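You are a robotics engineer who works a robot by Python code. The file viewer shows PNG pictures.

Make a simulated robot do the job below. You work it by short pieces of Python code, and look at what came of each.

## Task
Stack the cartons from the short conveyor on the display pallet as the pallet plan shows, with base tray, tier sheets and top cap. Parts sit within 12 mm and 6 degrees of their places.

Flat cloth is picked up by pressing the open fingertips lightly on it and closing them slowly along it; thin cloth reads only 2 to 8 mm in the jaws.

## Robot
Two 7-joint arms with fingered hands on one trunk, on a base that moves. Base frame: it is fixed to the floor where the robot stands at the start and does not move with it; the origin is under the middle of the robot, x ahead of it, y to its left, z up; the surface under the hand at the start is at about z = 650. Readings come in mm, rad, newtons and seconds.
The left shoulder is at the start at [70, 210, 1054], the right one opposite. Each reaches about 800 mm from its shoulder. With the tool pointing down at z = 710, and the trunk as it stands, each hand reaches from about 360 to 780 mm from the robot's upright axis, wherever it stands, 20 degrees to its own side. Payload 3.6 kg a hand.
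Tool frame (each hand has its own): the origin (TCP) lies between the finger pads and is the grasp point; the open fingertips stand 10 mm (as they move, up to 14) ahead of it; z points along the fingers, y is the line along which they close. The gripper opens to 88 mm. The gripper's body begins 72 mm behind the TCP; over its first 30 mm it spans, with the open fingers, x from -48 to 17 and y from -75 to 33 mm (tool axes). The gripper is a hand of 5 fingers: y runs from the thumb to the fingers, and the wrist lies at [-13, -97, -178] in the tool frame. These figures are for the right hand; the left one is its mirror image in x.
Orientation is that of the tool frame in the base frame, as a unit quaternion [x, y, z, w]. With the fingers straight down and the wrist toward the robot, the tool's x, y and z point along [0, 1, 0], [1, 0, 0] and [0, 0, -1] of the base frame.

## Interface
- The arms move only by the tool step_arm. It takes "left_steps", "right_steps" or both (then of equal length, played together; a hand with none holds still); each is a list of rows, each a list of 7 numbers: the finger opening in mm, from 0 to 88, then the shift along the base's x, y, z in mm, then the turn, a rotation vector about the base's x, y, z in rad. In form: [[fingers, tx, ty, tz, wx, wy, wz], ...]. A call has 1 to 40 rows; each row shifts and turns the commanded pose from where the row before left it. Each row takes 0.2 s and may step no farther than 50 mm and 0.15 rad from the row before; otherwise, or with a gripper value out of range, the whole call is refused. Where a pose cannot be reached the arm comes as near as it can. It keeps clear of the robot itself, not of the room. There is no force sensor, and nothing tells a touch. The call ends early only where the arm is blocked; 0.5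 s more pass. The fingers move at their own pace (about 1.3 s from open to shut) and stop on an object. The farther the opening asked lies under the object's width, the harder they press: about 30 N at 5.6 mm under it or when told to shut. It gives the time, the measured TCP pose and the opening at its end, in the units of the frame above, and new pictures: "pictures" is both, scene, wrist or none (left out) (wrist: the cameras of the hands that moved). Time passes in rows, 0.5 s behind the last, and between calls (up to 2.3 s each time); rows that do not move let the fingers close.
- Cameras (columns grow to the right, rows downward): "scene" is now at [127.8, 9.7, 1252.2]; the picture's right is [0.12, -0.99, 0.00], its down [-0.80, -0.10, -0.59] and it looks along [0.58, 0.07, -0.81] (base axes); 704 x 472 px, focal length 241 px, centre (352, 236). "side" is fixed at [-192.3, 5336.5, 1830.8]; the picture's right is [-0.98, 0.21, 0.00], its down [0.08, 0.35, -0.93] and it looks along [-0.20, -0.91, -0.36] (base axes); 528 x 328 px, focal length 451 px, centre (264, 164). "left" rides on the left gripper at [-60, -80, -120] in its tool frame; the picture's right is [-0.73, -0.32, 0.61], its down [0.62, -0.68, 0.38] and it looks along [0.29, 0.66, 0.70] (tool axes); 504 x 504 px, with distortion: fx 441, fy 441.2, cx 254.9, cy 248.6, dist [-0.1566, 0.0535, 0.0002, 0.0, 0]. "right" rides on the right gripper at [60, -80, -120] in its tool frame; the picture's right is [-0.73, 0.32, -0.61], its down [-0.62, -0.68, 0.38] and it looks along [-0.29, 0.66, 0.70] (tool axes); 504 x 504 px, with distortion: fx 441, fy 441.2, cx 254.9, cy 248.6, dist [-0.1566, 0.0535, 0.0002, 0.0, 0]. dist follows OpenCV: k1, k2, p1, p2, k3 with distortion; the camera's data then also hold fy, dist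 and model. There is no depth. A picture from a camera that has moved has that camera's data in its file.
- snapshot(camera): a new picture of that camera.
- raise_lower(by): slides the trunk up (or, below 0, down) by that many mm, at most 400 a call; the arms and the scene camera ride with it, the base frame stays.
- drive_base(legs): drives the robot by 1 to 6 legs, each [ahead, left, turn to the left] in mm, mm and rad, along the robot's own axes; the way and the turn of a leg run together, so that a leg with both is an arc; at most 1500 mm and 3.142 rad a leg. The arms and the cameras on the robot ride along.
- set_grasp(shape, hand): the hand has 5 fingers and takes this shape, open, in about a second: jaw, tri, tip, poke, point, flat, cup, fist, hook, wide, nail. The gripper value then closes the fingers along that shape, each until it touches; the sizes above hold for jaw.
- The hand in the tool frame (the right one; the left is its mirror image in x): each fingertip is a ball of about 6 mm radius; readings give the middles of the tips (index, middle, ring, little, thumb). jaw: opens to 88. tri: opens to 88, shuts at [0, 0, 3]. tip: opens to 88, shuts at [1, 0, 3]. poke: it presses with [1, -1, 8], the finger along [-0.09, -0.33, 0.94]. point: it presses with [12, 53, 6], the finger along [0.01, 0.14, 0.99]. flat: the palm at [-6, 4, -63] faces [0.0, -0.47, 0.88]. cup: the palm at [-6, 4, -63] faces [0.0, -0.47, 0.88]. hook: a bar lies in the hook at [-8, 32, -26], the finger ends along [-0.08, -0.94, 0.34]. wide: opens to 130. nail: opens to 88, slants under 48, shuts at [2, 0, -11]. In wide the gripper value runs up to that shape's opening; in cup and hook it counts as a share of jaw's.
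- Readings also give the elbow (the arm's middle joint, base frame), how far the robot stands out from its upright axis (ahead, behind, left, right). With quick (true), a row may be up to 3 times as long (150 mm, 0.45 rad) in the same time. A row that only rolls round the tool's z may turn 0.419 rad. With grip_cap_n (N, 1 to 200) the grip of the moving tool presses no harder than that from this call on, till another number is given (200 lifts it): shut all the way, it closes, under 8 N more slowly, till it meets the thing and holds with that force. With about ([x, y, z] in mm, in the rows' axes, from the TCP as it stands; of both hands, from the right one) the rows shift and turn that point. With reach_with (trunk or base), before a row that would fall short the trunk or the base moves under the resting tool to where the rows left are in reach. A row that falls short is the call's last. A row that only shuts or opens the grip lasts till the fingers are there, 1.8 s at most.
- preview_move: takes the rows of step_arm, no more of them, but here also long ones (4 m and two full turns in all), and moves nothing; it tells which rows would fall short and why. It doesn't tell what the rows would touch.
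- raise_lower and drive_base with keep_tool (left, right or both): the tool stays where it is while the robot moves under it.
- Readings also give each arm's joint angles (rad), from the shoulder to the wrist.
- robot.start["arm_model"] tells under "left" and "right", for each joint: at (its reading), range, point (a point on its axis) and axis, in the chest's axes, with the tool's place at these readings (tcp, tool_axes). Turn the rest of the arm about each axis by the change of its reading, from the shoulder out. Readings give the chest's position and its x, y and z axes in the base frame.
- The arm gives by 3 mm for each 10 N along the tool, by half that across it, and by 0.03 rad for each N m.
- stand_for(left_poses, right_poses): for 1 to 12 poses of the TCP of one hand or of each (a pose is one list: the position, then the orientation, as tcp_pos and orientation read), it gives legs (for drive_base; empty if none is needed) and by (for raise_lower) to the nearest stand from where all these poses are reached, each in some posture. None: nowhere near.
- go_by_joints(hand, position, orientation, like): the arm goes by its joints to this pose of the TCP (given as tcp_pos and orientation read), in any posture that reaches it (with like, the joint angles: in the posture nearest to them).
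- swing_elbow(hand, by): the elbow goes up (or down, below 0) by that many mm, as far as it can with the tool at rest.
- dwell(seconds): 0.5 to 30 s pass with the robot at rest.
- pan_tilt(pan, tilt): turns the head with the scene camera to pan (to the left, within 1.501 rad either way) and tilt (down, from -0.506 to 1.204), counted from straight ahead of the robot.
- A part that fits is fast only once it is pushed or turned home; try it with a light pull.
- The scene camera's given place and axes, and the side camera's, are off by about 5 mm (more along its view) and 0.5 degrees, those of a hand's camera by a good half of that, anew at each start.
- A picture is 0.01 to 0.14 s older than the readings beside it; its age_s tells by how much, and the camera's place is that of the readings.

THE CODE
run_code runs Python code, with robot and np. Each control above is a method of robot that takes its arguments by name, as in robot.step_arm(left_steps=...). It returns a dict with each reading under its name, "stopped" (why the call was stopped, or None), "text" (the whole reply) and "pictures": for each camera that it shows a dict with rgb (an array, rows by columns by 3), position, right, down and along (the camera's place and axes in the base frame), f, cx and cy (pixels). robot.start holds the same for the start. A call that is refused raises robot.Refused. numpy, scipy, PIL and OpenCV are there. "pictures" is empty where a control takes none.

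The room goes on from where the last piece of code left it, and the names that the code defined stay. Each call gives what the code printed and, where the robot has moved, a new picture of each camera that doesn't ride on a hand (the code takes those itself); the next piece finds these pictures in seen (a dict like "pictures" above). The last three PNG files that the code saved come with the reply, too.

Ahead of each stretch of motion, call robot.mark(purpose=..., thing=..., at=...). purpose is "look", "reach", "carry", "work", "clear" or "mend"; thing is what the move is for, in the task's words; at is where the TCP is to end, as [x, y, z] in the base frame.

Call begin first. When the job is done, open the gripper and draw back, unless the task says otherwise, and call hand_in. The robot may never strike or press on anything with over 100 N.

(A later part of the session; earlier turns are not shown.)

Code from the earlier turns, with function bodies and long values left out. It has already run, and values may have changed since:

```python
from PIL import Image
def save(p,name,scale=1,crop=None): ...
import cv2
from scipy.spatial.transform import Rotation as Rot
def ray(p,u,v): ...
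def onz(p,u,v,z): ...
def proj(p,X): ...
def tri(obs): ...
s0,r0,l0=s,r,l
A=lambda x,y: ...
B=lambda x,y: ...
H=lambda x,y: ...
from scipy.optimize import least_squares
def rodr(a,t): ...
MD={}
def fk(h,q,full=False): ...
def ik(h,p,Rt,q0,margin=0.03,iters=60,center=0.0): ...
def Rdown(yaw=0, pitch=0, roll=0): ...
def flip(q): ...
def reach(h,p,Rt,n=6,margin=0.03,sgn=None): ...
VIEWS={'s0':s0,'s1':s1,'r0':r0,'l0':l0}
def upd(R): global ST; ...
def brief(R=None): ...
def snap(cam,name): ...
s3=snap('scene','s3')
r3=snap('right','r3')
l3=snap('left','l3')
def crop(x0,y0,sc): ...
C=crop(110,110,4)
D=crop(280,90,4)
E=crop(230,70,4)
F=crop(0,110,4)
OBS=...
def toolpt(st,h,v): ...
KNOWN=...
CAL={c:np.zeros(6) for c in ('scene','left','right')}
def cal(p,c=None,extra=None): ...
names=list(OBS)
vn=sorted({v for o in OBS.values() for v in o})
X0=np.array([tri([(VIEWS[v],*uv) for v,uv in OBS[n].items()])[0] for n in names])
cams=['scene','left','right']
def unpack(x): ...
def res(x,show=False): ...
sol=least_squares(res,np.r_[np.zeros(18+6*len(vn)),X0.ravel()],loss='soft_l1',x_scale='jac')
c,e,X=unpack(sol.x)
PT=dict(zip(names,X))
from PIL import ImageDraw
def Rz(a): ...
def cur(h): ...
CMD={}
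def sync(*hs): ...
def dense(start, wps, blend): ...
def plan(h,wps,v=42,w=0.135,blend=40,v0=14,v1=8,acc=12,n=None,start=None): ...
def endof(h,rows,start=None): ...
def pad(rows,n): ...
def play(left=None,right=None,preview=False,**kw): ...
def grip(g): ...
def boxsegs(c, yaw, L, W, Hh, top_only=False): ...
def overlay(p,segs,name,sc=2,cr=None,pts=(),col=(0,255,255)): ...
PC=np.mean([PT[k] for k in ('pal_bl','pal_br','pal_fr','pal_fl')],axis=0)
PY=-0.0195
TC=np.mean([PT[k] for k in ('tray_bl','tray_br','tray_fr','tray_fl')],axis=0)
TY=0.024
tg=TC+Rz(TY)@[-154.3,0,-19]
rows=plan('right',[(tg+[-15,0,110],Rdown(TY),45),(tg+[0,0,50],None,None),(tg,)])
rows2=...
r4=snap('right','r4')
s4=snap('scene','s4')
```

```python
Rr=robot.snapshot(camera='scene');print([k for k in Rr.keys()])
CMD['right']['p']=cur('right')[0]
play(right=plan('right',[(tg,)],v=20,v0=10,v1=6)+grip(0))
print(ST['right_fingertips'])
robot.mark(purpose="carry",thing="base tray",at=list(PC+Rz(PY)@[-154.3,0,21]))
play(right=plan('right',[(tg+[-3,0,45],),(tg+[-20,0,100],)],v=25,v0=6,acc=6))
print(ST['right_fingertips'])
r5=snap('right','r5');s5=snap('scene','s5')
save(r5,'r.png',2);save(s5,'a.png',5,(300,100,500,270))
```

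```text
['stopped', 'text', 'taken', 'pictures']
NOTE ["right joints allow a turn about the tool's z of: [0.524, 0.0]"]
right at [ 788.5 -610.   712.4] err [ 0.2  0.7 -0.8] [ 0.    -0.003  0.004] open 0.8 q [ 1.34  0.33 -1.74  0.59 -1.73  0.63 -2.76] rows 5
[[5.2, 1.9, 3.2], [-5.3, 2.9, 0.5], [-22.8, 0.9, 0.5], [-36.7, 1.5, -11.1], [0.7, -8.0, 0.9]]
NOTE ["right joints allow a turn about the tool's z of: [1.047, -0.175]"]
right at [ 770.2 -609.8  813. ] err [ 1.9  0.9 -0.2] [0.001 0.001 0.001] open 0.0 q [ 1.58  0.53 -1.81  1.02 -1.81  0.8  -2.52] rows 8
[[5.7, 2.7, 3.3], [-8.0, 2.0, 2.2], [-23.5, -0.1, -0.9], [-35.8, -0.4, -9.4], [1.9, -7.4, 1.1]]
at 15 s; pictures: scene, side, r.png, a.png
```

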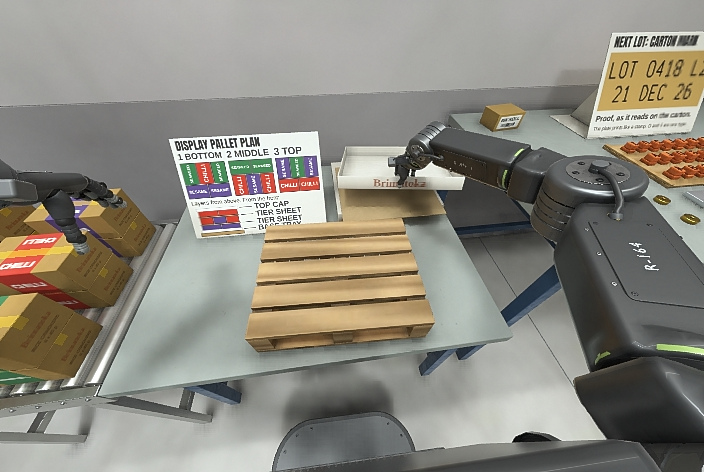

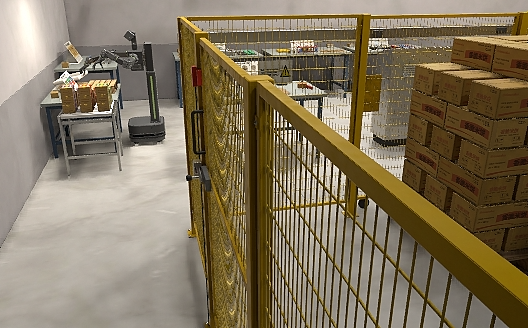

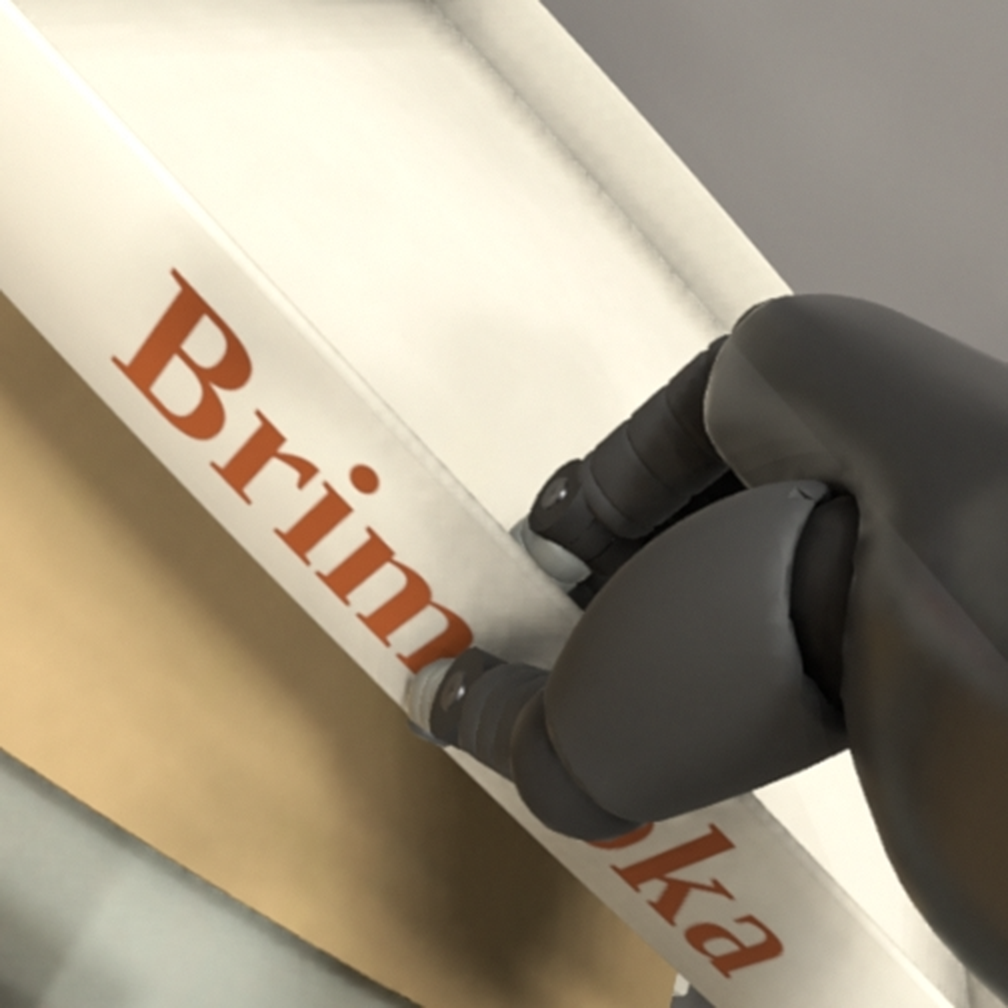

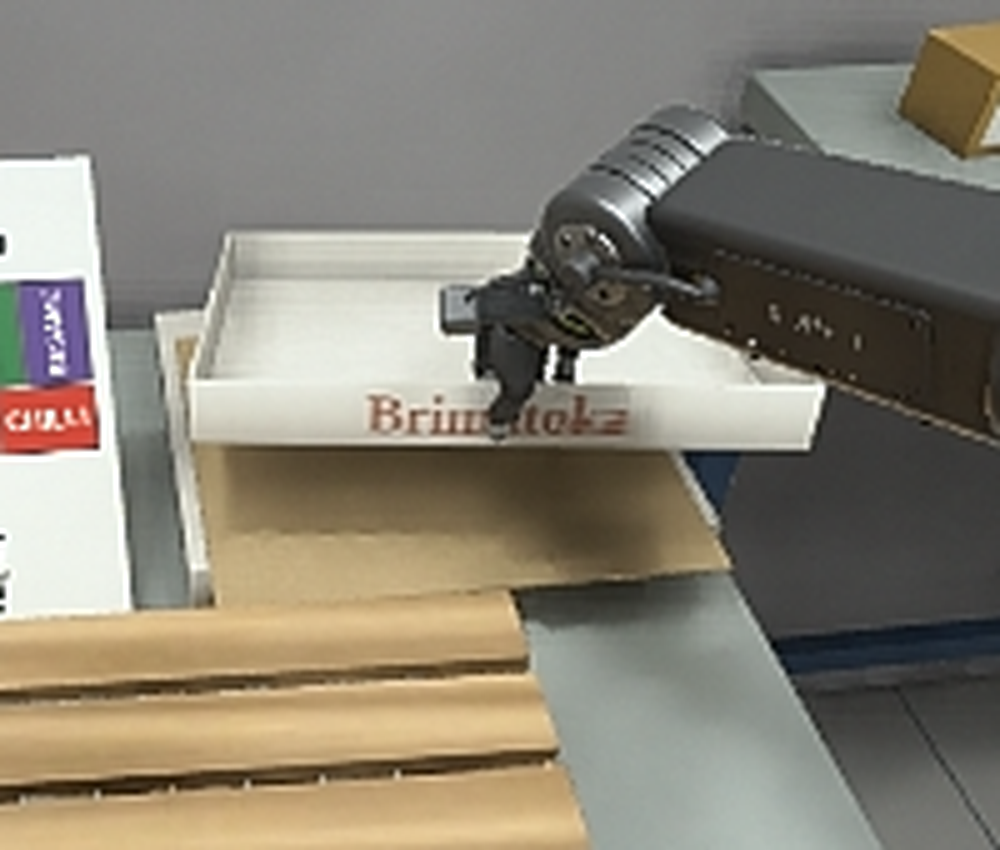

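```python
def fitpose(obs,x0,R0=np.eye(3),extra=None,dof=None,show=True):
    # obs: list of (view, model point, pixel)
    def f(x):
        Rm=Rot.from_rotvec(x[3:]/100).as_matrix()@R0
        o=[(proj(cal(v),x[:3]+Rm@np.array(m,float))[0]-uv)/(0.4 if v['cam']=='scene' else 0.8) for v,m,uv in obs]
        if extra: o.append(np.atleast_1d(extra(x[:3],Rm)))
        return np.concatenate(o)
    so=least_squares(f,np.r_[x0,0,0,0],loss='soft_l1')
    if show: print('res',f(so.x).round(1))
    return so.x[:3],Rot.from_rotvec(so.x[3:]/100).as_matrix()@R0
G=crop(300,100,5)
hw,hl=155.75,185.25
def ptline(v,a,b,uv):
    P=proj(cal(v),np.linspace(a,b,200));i=np.argmin(np.linalg.norm(P-uv,axis=1));i=min(max(i,1),198)
    t=P[i+1]-P[i-1];t/=np.linalg.norm(t);d=np.array(uv)-P[i];return d[0]*t[1]-d[1]*t[0]
def ex(p,Rm):
    W=lambda m:p+Rm@np.array(m,float)
    return [ptline(r5,W([-hw,hl,-40]),W([-hw,-hl,-40]),H(*u))/1.5 for u in [(0,290),(400,706),(700,995)]]+[ptline(r5,W([hw,hl,0]),W([hw,-hl,0]),H(*u))/1.5 for u in [(541,0),(790,290)]]
tp,tR=fitpose([(s5,[-hw,hl,0],G(188,380)),(s5,[hw,hl,0],G(227,232)),(s5,[-hw,-hl,0],G(826,388)),(s5,[-hw,hl,-40],G(194,441)),(s5,[-hw,-hl,-40],G(810,451))],TC+[0,0,80],extra=ex)
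print(tp,Rot.from_matrix(tR).as_euler('ZYX'))
for sx,sy in ((-1,1),(1,1),(1,-1),(-1,-1)): print(tp+tR@[sx*hw,sy*hl,-40])
p,Rm=cur('right');print('tcp in tray',tR.T@(p-tp))
def segs3(p,Rm,L,W,Hh): return [(p+Rm@a,p+Rm@b) for a,b in boxsegs([0,0,0],0,L,W,Hh)]
overlay(r5,segs3(tp,tR,370.5,311.5,40),'r.png')
```

```text
res [ 0.2 -0.2  0.2 -1.1  0.8 -0.1 -1.4  0.6 -0.2  0.3  0.2  0.1 -0.6  0.3  0.4]
[ 920.752 -633.866  802.234] [-0.162  0.225 -0.028]
[ 790.581 -426.153  792.945]
[1090.251 -475.037  723.374]
[1032.932 -840.934  733.574]
[ 733.262 -792.05   803.146]
tcp in tray [-151.016    0.179  -23.562]
at 15 s; pictures: r.png
```

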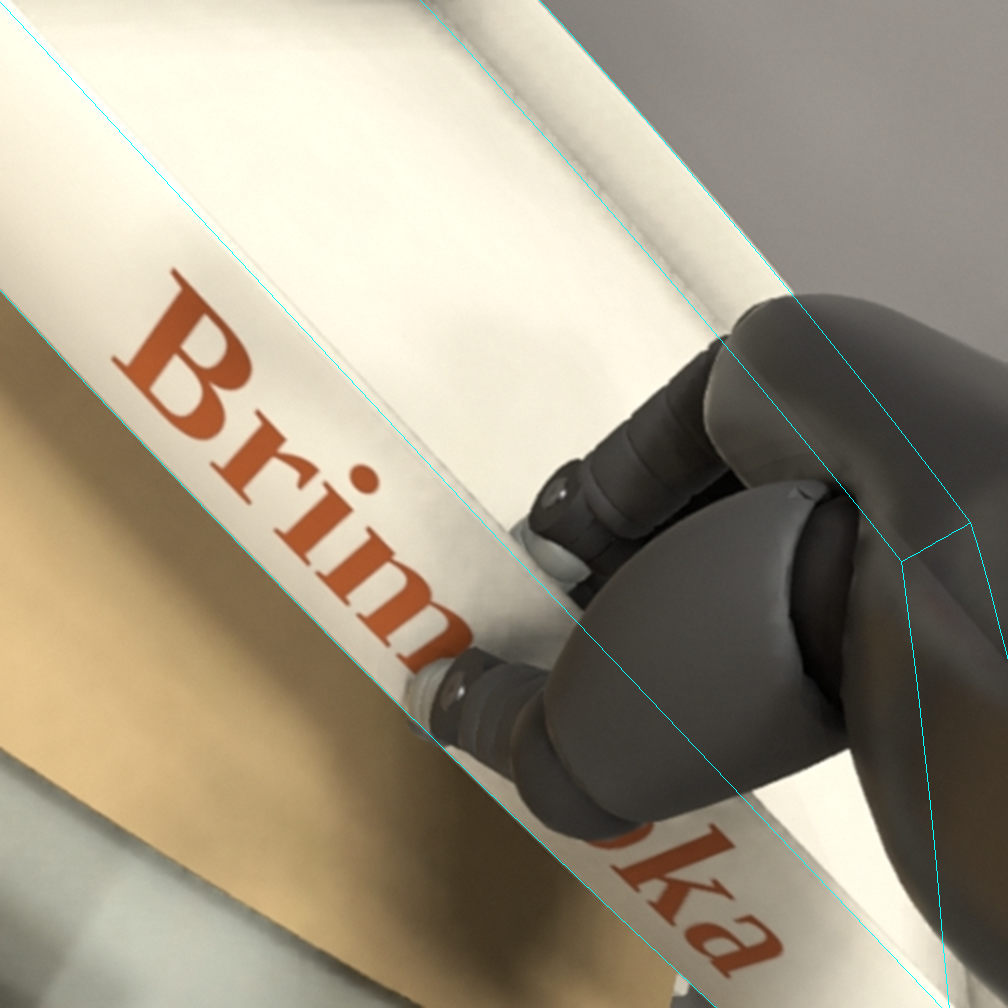

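```python
def play(left=None,right=None,preview=False,**kw):
    n=max(len(left or []),len(right or []));a={}
    if left: a['left_steps']=pad(left,n)
    if right: a['right_steps']=pad(right,n)
    if preview:
        R=robot.preview_move(**a);print([l for l in R['text'].split('\n') if 'fingertips' not in l]);return R
    for k in range(0,n,40):
        b={kk:vv[k:k+40] for kk,vv in a.items()}
        R=upd(robot.step_arm(**b,**kw))
        for h in ('left','right'):
            if h+'_steps' in b: CMD[h]=endof(h,b[h+'_steps'])
        extra=[l for l in R['text'].split('\n') if not any(l.startswith(x) for x in ('time','left_','right_','trunk travel','robot x','stands out','chest','head pan')) and 'joints allow' not in l]
        if extra: print('NOTE',extra)
        if R['stopped'] or extra: break
    bad=bool(R['stopped'] or extra)
    for h in ('left','right'):
        if h+'_steps' in a:
            p,Rm=cur(h);print(h,'at',p.round(1),'err',(p-CMD[h]['p']).round(1),Rot.from_matrix(Rm@CMD[h]['R'].T).as_rotvec().round(3),'open',ST[h+'_opening'],'q',np.round(ST[h+'_joint angles'],2),'rows',n)
    if bad: raise RuntimeError('move ended short')
    return R
def held(h,op,oR):
    p,Rm=cur(h); return (oR.T@(p-op),oR.T@Rm)
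def handfor(G_,op,oR): return (np.array(op)+oR@G_[0],oR@G_[1])
GT=held('right',tp,tR)
w1=handfor(GT,[690,-600,850],Rz(-0.06));w2=handfor(GT,PC+[0,0,40+50],Rz(PY));w3=handfor(GT,PC+[0,0,40],Rz(PY))
rows=plan('right',[w1,w2],blend=110,v=35,acc=8,v0=8)
play(right=rows+plan('right',[w3],start=endof('right',rows)),preview=True)
print(w2[0],len(rows))
```

```text
['right hand would fall short: row 12, 13, 14, 15, 16 (row 12: joint 4, 6 at its end (1 is at the shoulder); short by 23.0 mm and 0.0 rad; another posture of the arm reaches the last pose; with reach_with the robot looks for a place from which the rows are in reach)']
[ 388.253 -405.737  806.579] 17
at 15 s; pictures: scene, side
```

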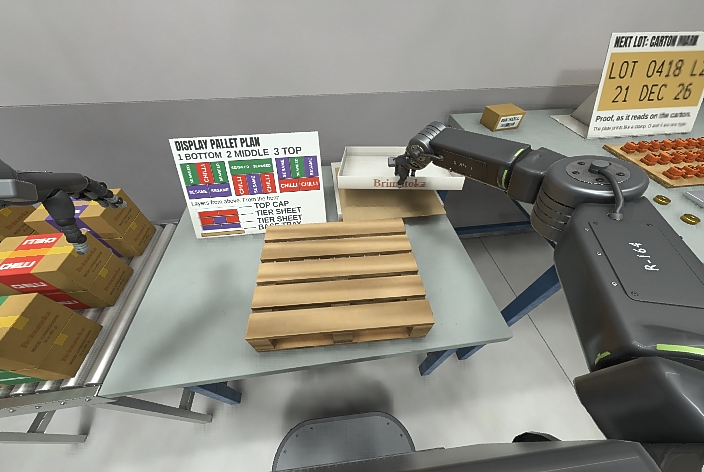

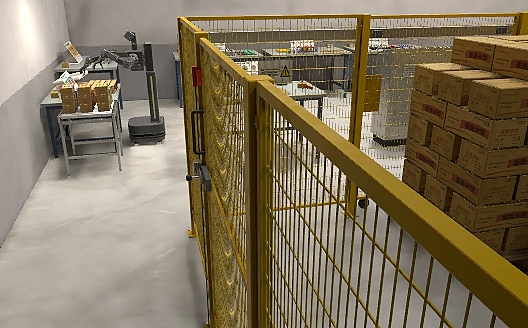

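```python
def chest(dx=0,dy=0,dz=0,dyaw=0):
    M=np.array(ST['chest axes']).T
    return np.array(ST['chest position'])+[dx,dy,dz],Rz(dyaw)@M
def tocs(ch,p,Rm): return ch[1].T@(np.array(p)-ch[0]),ch[1].T@Rm
def jm(h,q): rg=MD[h]['rg']; return np.minimum(q-rg[:,0],rg[:,1]-q)
def relax(h,q,p,Rm,steps=15):
    # move in the null space away from the limits
    rg=MD[h]['rg']
    for _ in range(steps):
        P,R_,pts,axs=fk(h,q,True);J=np.vstack([np.cross(axs,P-pts).T/300,axs.T])
        n=np.linalg.svd(J)[2][-1]
        g=1/np.maximum(q-rg[:,0],.02)**2-1/np.maximum(rg[:,1]-q,.02)**2
        d=np.clip(0.01*(g@n),-0.08,0.08)
        q2,ep,er=ik(h,p,Rm,q+d*n,0.0,10)
        if ep<1 and er<0.005: q=q2
    return q
def track(h,poses,ch,q=None,rel=3):
    q=np.array(ST[h+'_joint angles'] if q is None else q);worst=0;mm=9;out=[]
    for p,Rm in poses:
        pc,Rc=tocs(ch,p,Rm);q,ep,er=ik(h,pc,Rc,q,0.0,30);q=relax(h,q,pc,Rc,rel)
        worst=max(worst,ep,er*300);mm=min(mm,jm(h,q).min());out.append(q)
    return round(worst,1),round(mm,2),out
def poses(h,rows,start=None): return [(lambda e:(e['p'],e['R']))(endof(h,rows[:i+1],start)) for i in range(len(rows))]
PS=poses('right',rows)[5:]+[w3]
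for dx,dy,dz in [(0,0,0),(0,0,80),(0,0,140),(0,0,200),(-50,0,0),(-50,0,80),(-50,80,80),(0,80,0),(0,80,100)]:
    w,m,o=track('right',PS,chest(dx,dy,dz));print(dx,dy,dz,w,m,o[-1].round(2))
```

```text
0 0 0 14.7 0.0 [ 2.08 -0.35 -2.53  2.47 -2.56  1.38 -0.17]
0 0 80 22.1 0.0 [ 1.72 -0.15 -2.57  2.25 -2.71  1.41 -0.45]
0 0 140 101.5 0.0 [-0.38  0.29 -0.35  2.11 -2.86  0.78 -3.  ]
0 0 200 102.0 0.0 [-0.35  0.28 -0.4   1.87 -2.86  0.57 -3.  ]
-50 0 0 0.0 0.06 [ 1.96 -0.04 -2.49  2.36 -2.66  1.36 -0.51]
-50 0 80 10.7 0.0 [ 1.66 -0.02 -2.57  2.17 -2.83  1.41 -0.56]
-50 80 80 52.4 0.0 [ 1.68  0.21 -2.57  2.27 -2.86  1.41 -0.71]
0 80 0 53.8 0.0 [ 1.87  0.28 -2.57  2.51 -2.86  1.41 -0.68]
0 80 100 65.3 0.0 [-0.49  0.35 -0.18  2.33 -2.86  0.9  -3.  ]
at 15 s; pictures: none, as the robot has not moved
```

```python
CT={}
for h,v in (('right',r5),('left',snap('left','l5'))):
    p,Rm=cur(h);M=np.array([v['right'],v['down'],v['along']]).T
    CT[h]=(Rm.T@(v['position']-p),Rm.T@M);print(CT[h][0])
def sync(*hs):
    for h in hs or ('left','right'):
        v=robot.snapshot(camera=h)['pictures'][h];M=np.array([v['right'],v['down'],v['along']]).T
        Rm=Rot.from_matrix(M@CT[h][1].T).as_matrix();p=v['position']-Rm@CT[h][0]
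        CMD[h]=dict(p=p,R=Rm,g=CMD[h]['g'])
def drive(legs,**kw):
    R=upd(robot.drive_base(legs=legs,**kw));sync()
    print('base',R['robot x, y, heading'],'t',R['time'],[ (CMD[h]['p']-cur(h)[0]).round(1) for h in ('left','right')])
    if R['stopped']: raise RuntimeError(R['text'])
def lift(by,**kw):
    R=upd(robot.raise_lower(by=by,**kw));sync();print('chest',R['chest position'])
    if R['stopped']: raise RuntimeError(R['text'])
drive([[-55,0,0]])
w1=handfor(GT,[680,-595,845],Rz(-0.06));w2=handfor(GT,PC+[0,0,40+32],Rz(PY))
rows=plan('right',[w1,w2],blend=110,v=35,acc=8,v0=8)
R=play(right=rows+plan('right',[w3],start=endof('right',rows)),preview=True)
if R['text'].startswith('every'):
    play(right=rows)
    r6=snap('right','r6');s6=snap('scene','s6')
    sg=boxsegs(PC+[0,0,72],PY,370.5,311.5,40)
    overlay(r6,sg,'r.png');overlay(s6,sg+boxsegs(PC,PY,400,317,89,True),'a.png',4,(200,100,520,360))
```

```text
[  60.572  -81.857 -120.499]
[ -61.463  -78.628 -121.83 ]
base [0.4, -389.2, -0.004] t 16.7 [array([ 0.2, -0.9, -0.5]), array([ 2.5,  0.1, -0.9])]
['every row is in reach']
right at [ 386.3 -406.5  789.1] err [-2.  -0.8  0.5] [ 0.004 -0.002  0.001] open 0.0 q [ 1.94  0.14 -2.34  2.42 -2.62  1.42 -0.72] rows 16
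at 21 s; pictures: scene, side, r.png, a.png
```

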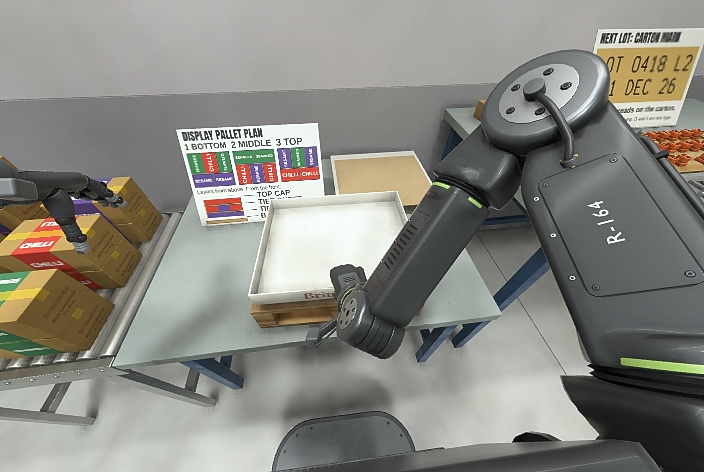

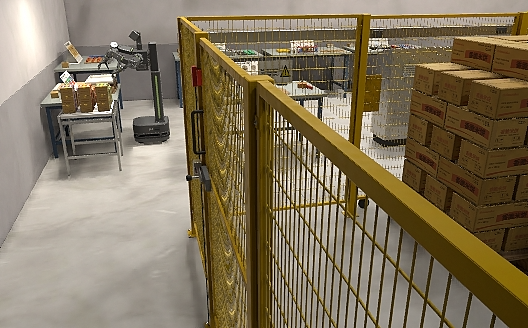

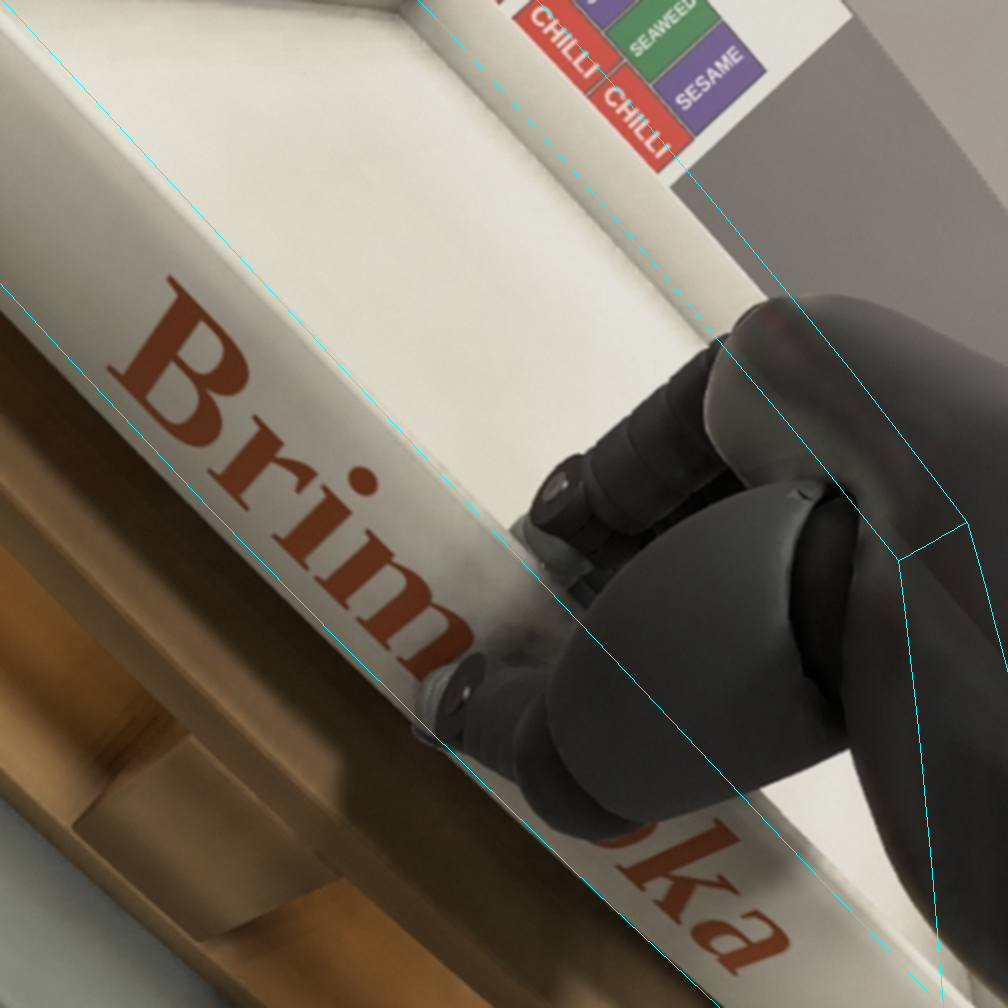

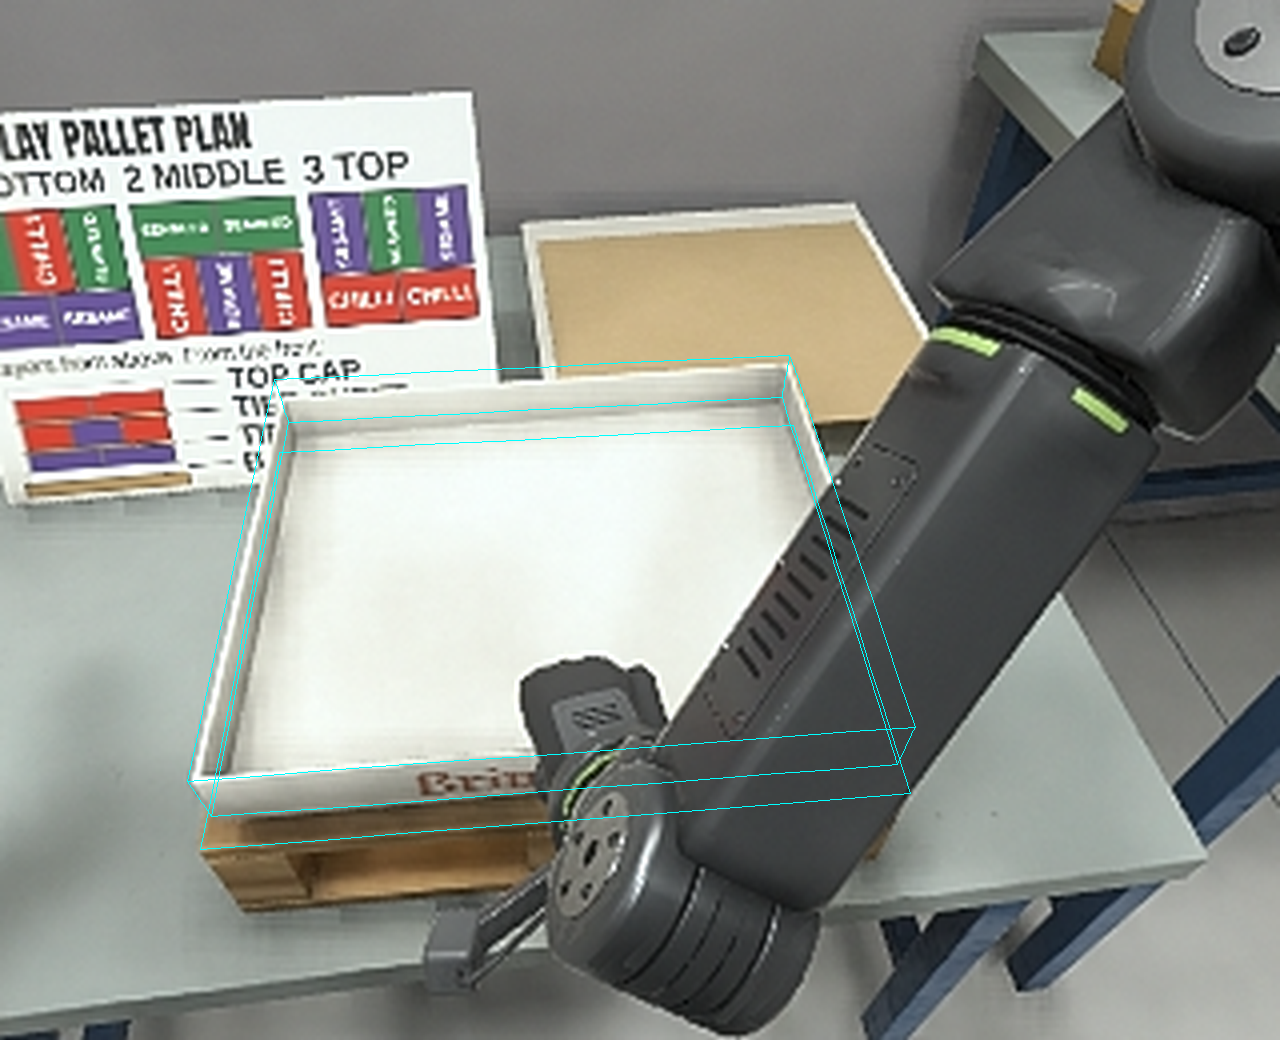

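```python
G=crop(200,100,4)
def ex(p,Rm):
    W=lambda m:p+Rm@np.array(m,float)
    return [ptline(r6,W([-hw,hl,-40]),W([-hw,-hl,-40]),H(*u))/1.5 for u in [(0,310),(400,712),(710,1000)]]+[ptline(r6,W([hw,hl,0]),W([hw,-hl,0]),H(*u))/1.5 for u in [(483,0),(668,188),(765,298)]]
tp,tR=fitpose([(s6,[-hw,hl,0],G(192,779)),(s6,[hw,hl,0],G(283,393)),(s6,[hw,-hl,0],G(793,362)),(s6,[-hw,hl,-40],G(214,819))],PC+[0,0,72],extra=ex)
print(tp,Rot.from_matrix(tR).as_euler('ZYX'))
GT=held('right',tp,tR);print(GT[0])
tilt=rodr([0,1.,0],0.02)
goal=handfor(GT,PC+[0,0,40-2.5],Rz(PY)@tilt)
print(goal[0])
off=CMD['right']['p']-cur('right')[0]
rows=plan('right',[(goal[0]+off+[0,0,14],goal[1]),(goal[0]+off,)],v=12,v0=8,v1=4,acc=4,blend=8)
print(track('right',poses('right',rows),chest())[:2])
```

```text
res [-1.2  1.5  1.1  0.9 -0.8 -0.4  1.1 -0.6 -0.9  0.1  0.3 -1.9  0.3  0.1]
[ 541.44  -408.696  804.793] [-0.035  0.026 -0.032]
[-154.663   -2.534  -19.811]
[ 384.189 -408.371  760.927]
(np.float64(0.0), np.float64(0.04))
at 21 s; pictures: none, as the robot has not moved
```

```python
play(right=rows)
r7=snap('right','r7');s7=snap('scene','s7')
sg=boxsegs(PC+[0,0,40],PY,370.5,311.5,40)+boxsegs(PC,PY,400,317,89,True)
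overlay(r7,sg,'r.png');overlay(s7,sg,'a.png',5,(230,170,470,350))
```

```text
right at [ 383.9 -406.7  760.3] err [-2.2  0.9 -0.1] [-0.001 -0.002 -0.007] open 0.0 q [ 1.88  0.1  -2.44  2.39 -2.74  1.43 -0.62] rows 4
at 22 s; pictures: scene, side, r.png, a.png
```

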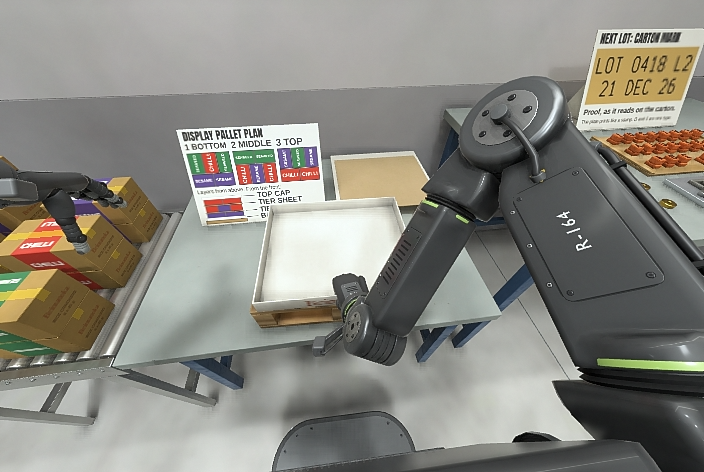

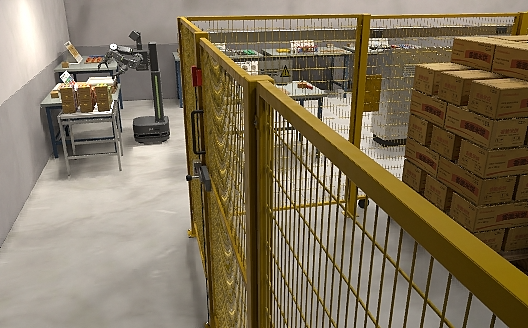

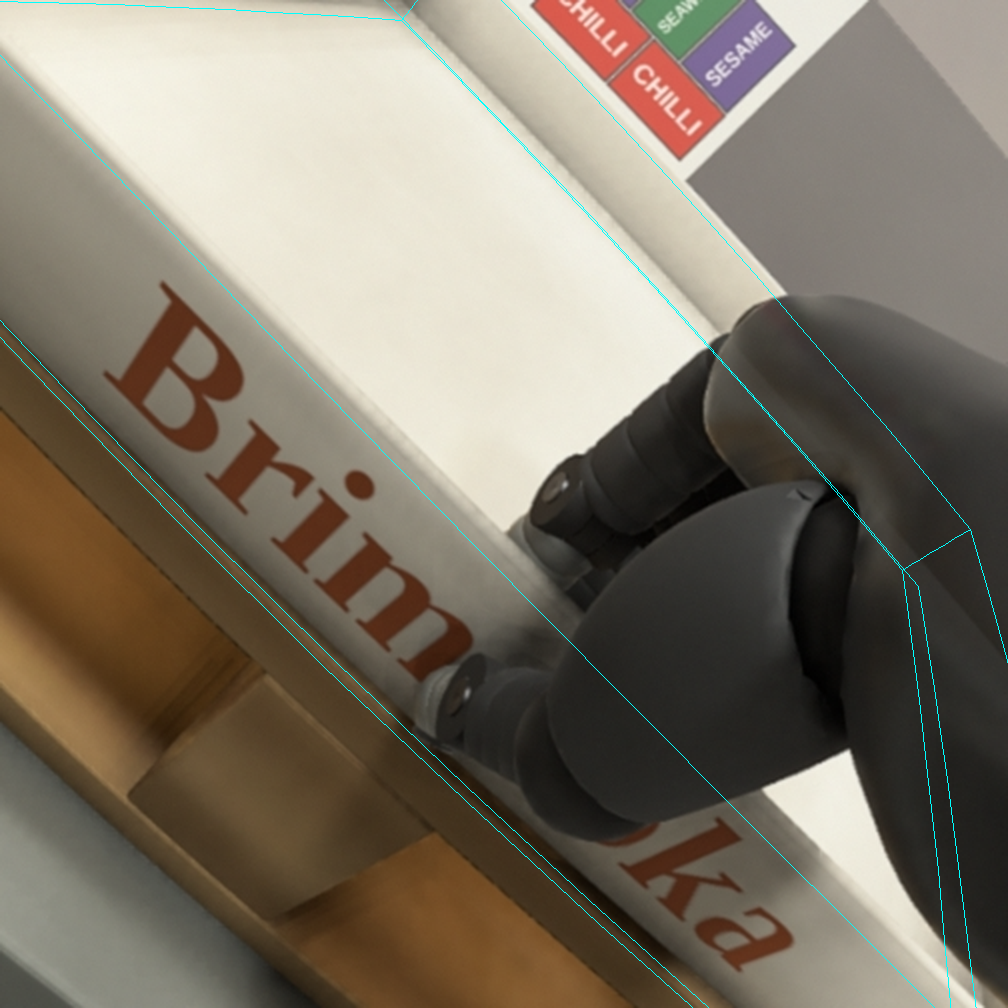

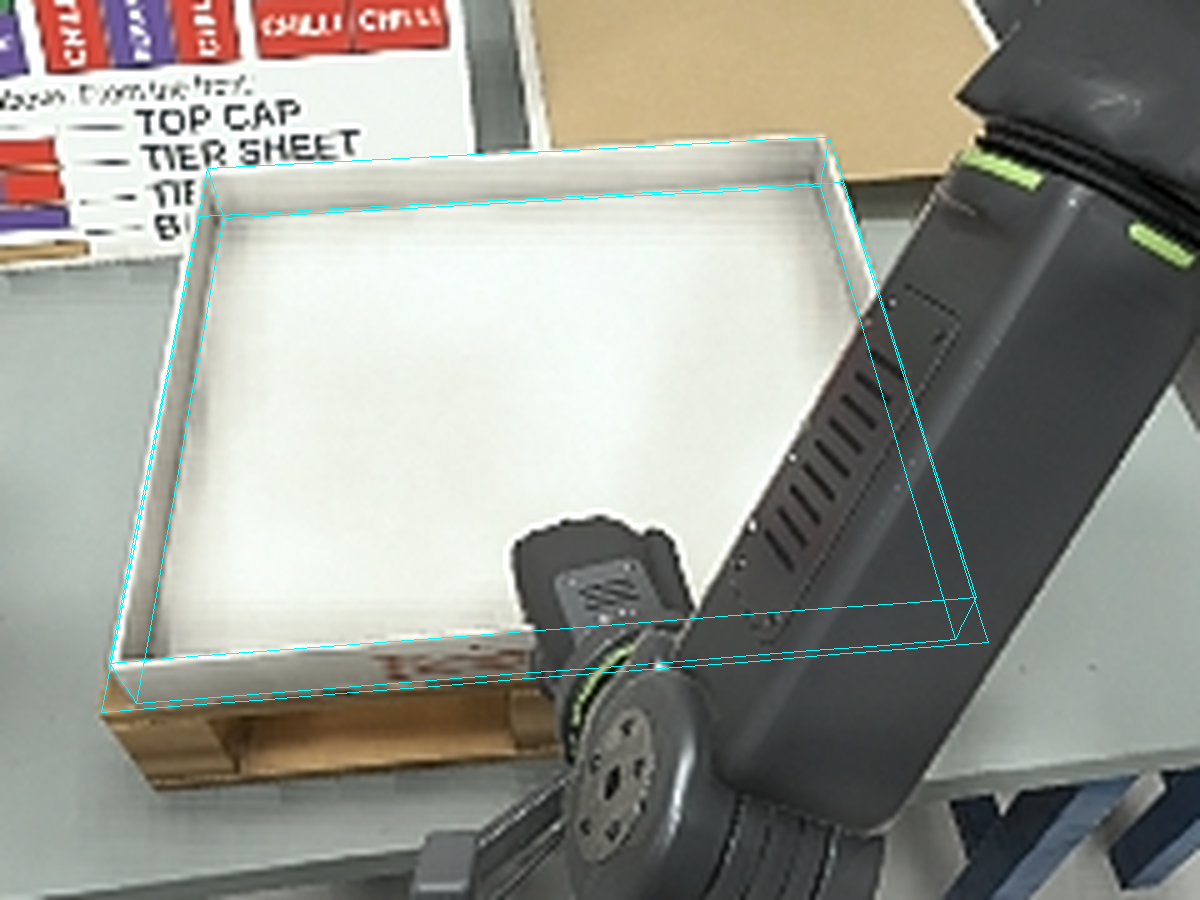

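```python
robot.mark(purpose="clear",thing="base tray",at=[420,-470,880])
p0=CMD['right']['p'];R0=CMD['right']['R']
rows=grip(30)
st=endof('right',rows)
rows+=plan('right',[(p0+[0,0,55],None,None),([450,-480,880],Rdown(0),88)],start=st,blend=30)
print(track('right',poses('right',rows),chest())[:2])
play(right=rows)
s8=snap('scene','s8')
overlay(s8,sg,'a.png',5,(230,130,470,350))
def rectify(v,o,ex,ey,w,h,sc):
    gx,gy=np.meshgrid(np.arange(int(w*sc))/sc,np.arange(int(h*sc))/sc)
    X=o+gx[...,None]*ex+gy[...,None]*ey
    uv=proj(cal(v),X.reshape(-1,3)).reshape(*gx.shape,2).astype(np.float32)
    return cv2.remap(v['rgb'],uv[...,0],uv[...,1],cv2.INTER_CUBIC)
ex_=PT['plan3_br']-PT['plan1_bl'];ex_/=np.linalg.norm(ex_);ey_=PT['board_bl']-PT['board_tl'];ey_-=ex_*(ey_@ex_);ey_/=np.linalg.norm(ey_)
Image.fromarray(rectify(l3,PT['board_tl'],ex_,ey_,290,310,4)).save('b.png')
```

```text
(np.float64(0.1), np.float64(0.04))
right at [ 447.4 -480.2  881.6] err [-2.6 -0.2  1.6] [ 0.001 -0.001 -0.008] open 80.1 q [ 2.24  0.56 -2.26  2.3  -2.05  1.07 -1.28] rows 8
at 26 s; pictures: scene, side, a.png, b.png
```

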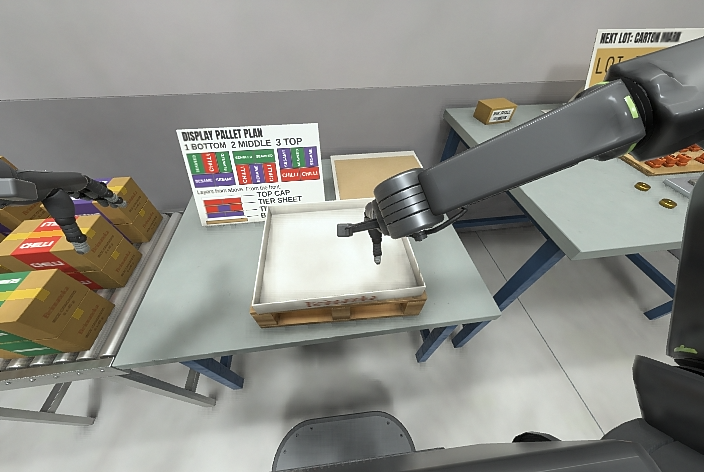

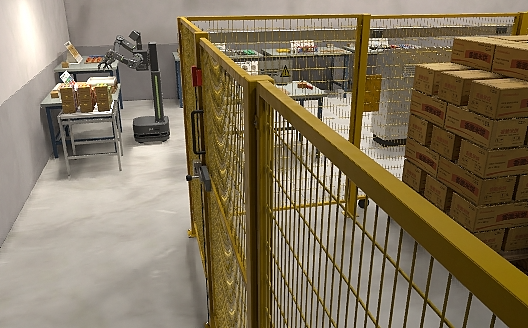

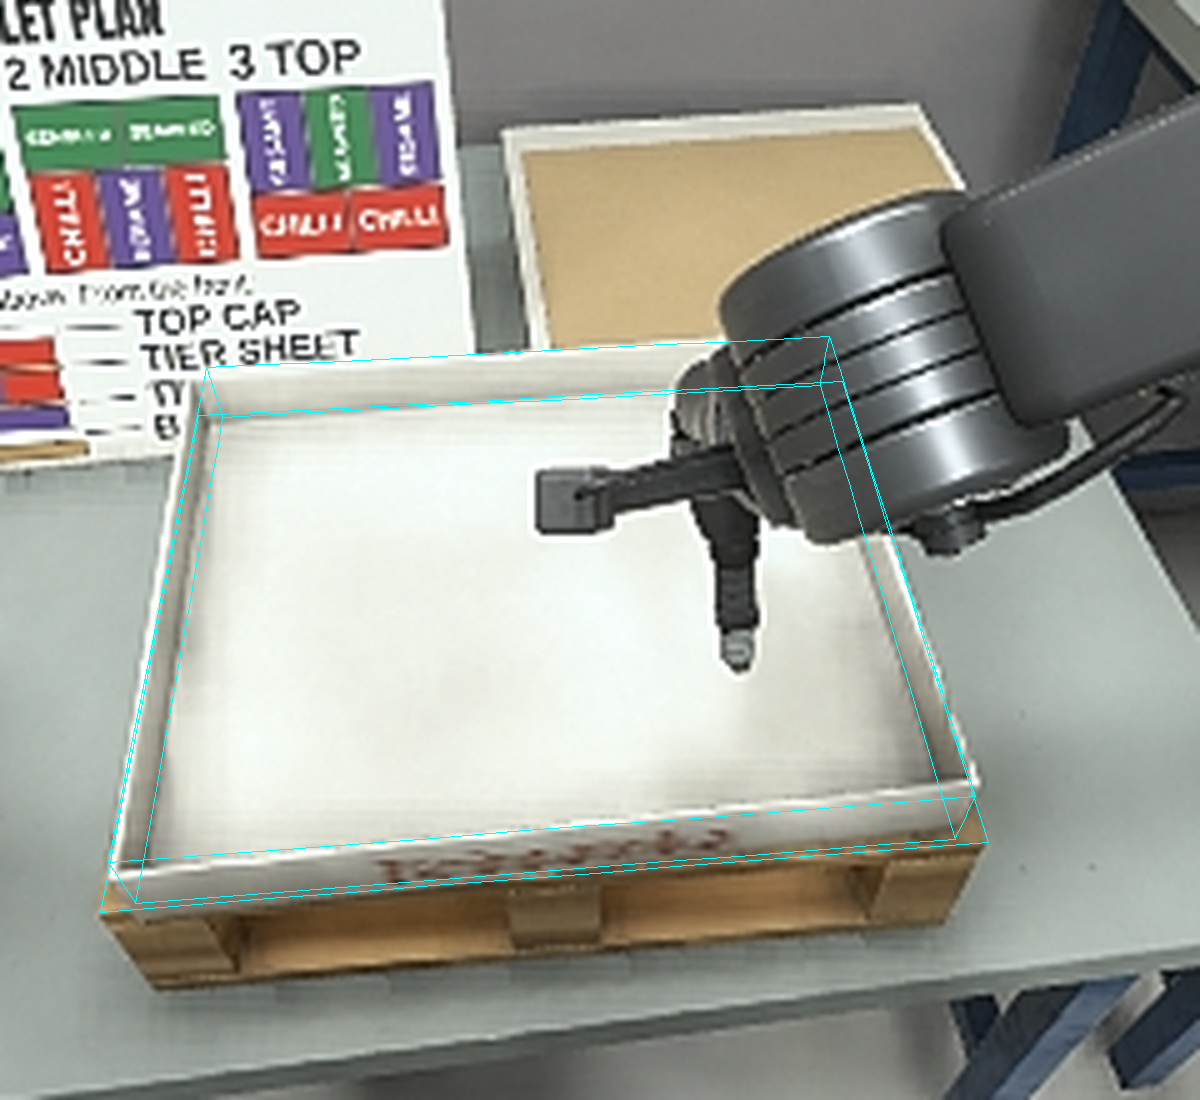

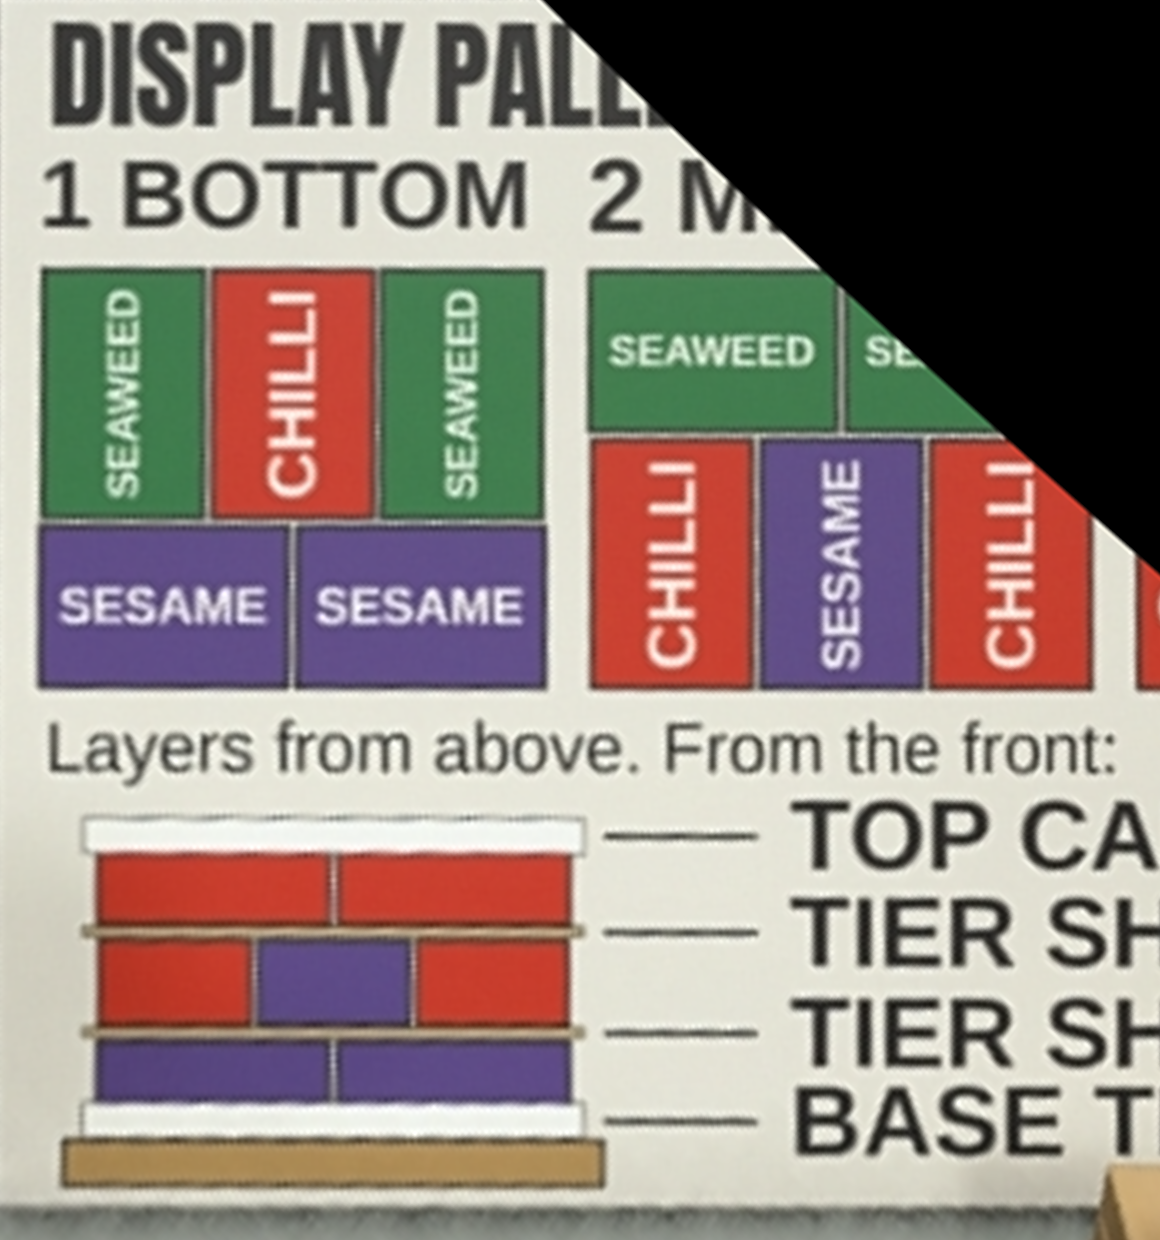

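```python
G=crop(230,130,5)
r8=snap('right','r8')
flat=lambda z:(lambda p,Rm:[(p[2]-z)/0.3,Rm[2,0]*1000,Rm[2,1]*1000])
tp,tR=fitpose([(s8,[-hw,hl,0],G(107,876)),(s8,[hw,hl,0],G(195,379)),(s8,[-hw,-hl,0],G(981,781))],PC+[0,0,40],extra=flat(780.5))
def pal(X): return Rz(-PY)@(np.array(X)-PC)
def PW(u,v,z): return PC+Rz(PY)@[u,v,0]+[0,0,z-PC[2]]
print(tp,pal(tp),Rot.from_matrix(tR).as_euler('ZYX')[0]-PY)
overlay(r8,segs3(tp,tR,370.5,311.5,40),'r.png')
```

```text
res [ 3.8  0.1 -1.  -1.6 -0.6  0.8  0.1 -0.3 -0.1]
[ 539.092 -407.191  780.52 ] [-0.178  1.667 40.379] 0.03468989735773914
at 28 s; pictures: r.png
```

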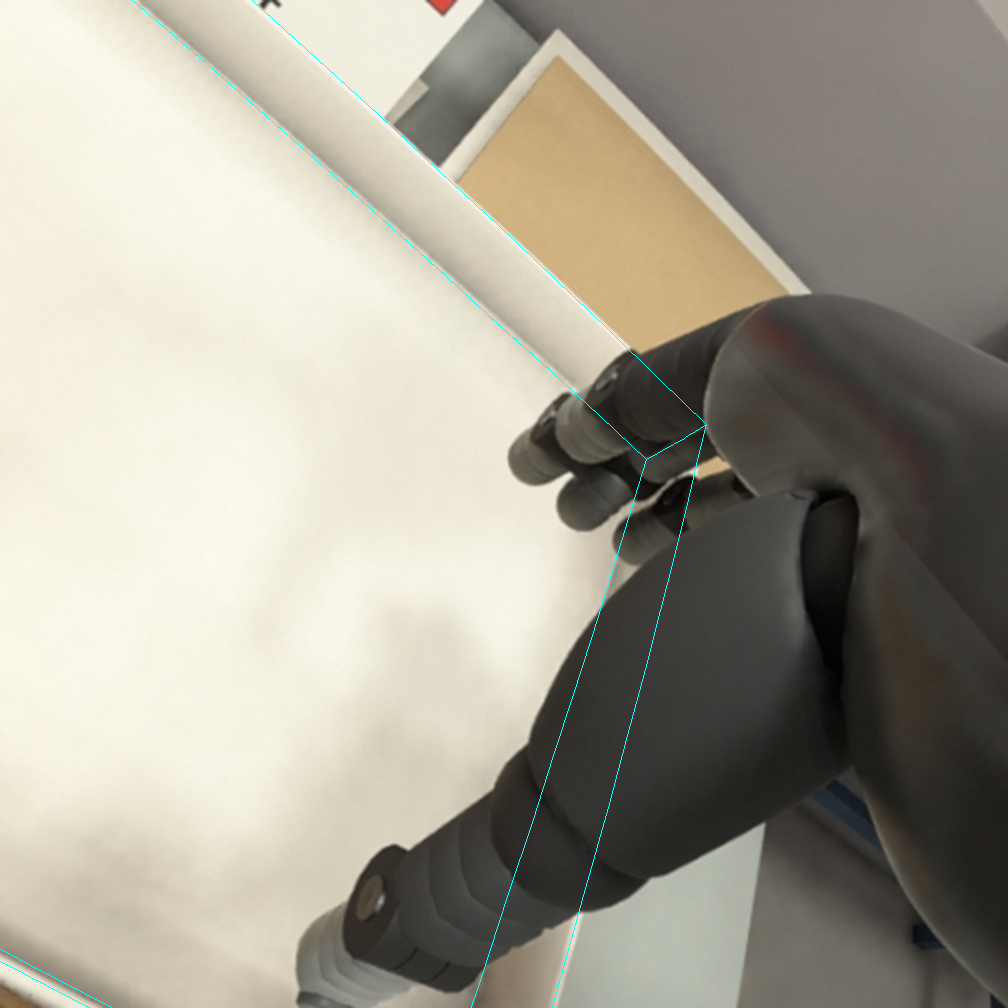

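```python
TRAY=dict(c=tp.copy(),yaw=Rot.from_matrix(tR).as_euler('ZYX')[0])
CW,CL,CH=112.5,174.,83.7
cn=dict(fl=(-1,1),bl=(1,1),br=(1,-1),fr=(-1,-1))
def fitbox(obs,z,x0,yaw0=0,W=None,L=None):
    W=W or CW;L=L or CL
    o=[(v,[cn[k][0]*W/2,cn[k][1]*L/2,0],uv) for v,k,uv in obs]
    p,Rm=fitpose(o,[*x0,z],Rz(yaw0),extra=flat(z))
    return p,Rot.from_matrix(Rm).as_euler('ZYX')[0]
Z0=650.8
STK={}
STK['sesR']=fitbox([(VIEWS[v],k,uv) for k in cn for v,uv in OBS['ses2_'+k].items()],Z0+2*CH,[760,270])
STK['chiR']=fitbox([(VIEWS[v],k,uv) for k in cn for v,uv in OBS['chi2_'+k].items()],Z0+2*CH,[590,270])
STK['seaR']=fitbox([(VIEWS[v],k,uv) for k in ('bl','br') for v,uv in OBS['sea2_'+k].items()]+[(s0,'fl',A(711,682)),(s0,'fr',A(1036,706))],Z0+2*CH,[430,270])
STK['seaL']=fitbox([(s0,'fl',A(78,539)),(s0,'fr',A(438,563)),(s0,'bl',A(248,376)),(l0,'br',H(439,872))],Z0+3*CH,[430,530])
STK['chiL']=fitbox([(s0,'fl',A(326,316)),(s0,'fr',A(625,334)),(s0,'br',A(709,218))],Z0+3*CH,[590,530])
STK['sesL']=fitbox([(s0,'bl',A(588,80)),(s0,'br',A(820,91)),(s0,'fr',A(756,177)),(l0,'br',H(254,251))],Z0+3*CH,[760,530])
for k,(p,y) in STK.items(): print(k,p.round(1),round(y,3))
overlay(s0,sum([boxsegs(p,y,CL,CW,CH) for p,y in STK.values()],[]),'a.png',4,(20,80,360,330))
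```

```text
res [ 0.7 -0.2 -0.   0.2 -0.2  0.6  0.9 -0.  -1.   1.4  0.6 -0.2 -0.7 -0.6  2.4  0.8 -0.   0.2 -0.3 -2.1 -4.1  0.7 -0.2  0.1  0.1]
res [-0.5 -0.7  0.2  0.5  0.5  0.6 -1.2  0.4  1.2  0.2  0.  -1.7  0.1  1.  -0.5 -2.5 -0.4  0.   0.1]
res [ 0.2  0.1 -1.4  0.9  0.1  1.4  2.7  0.1 -0.7 -0.9  1.3  0.6  0.5  0.1 -0.3]
res [  0.    1.1  -1.9   6.    7.8   2.9  -1.8 -45.1   0.3  -0.    0.4]
res [-1.   0.1 -0.1 -1.2  3.3  0.5 -0.1  0.1 -0.1]
res [-0.2  0.7  0.2  0.4 -0.6 -1.6  0.2 -0.6 -0.1  0.1  0.1]
sesR [758.9 275.  818.1] 0.036
chiR [594.1 270.4 818.1] 0.026
seaR [428.6 266.4 818.3] 0.028
seaL [419.3 522.  902. ] 0.014
chiL [589.3 531.7 901.9] 0.045
sesL [754.3 535.4 901.9] 0.042
at 28 s; pictures: a.png
```

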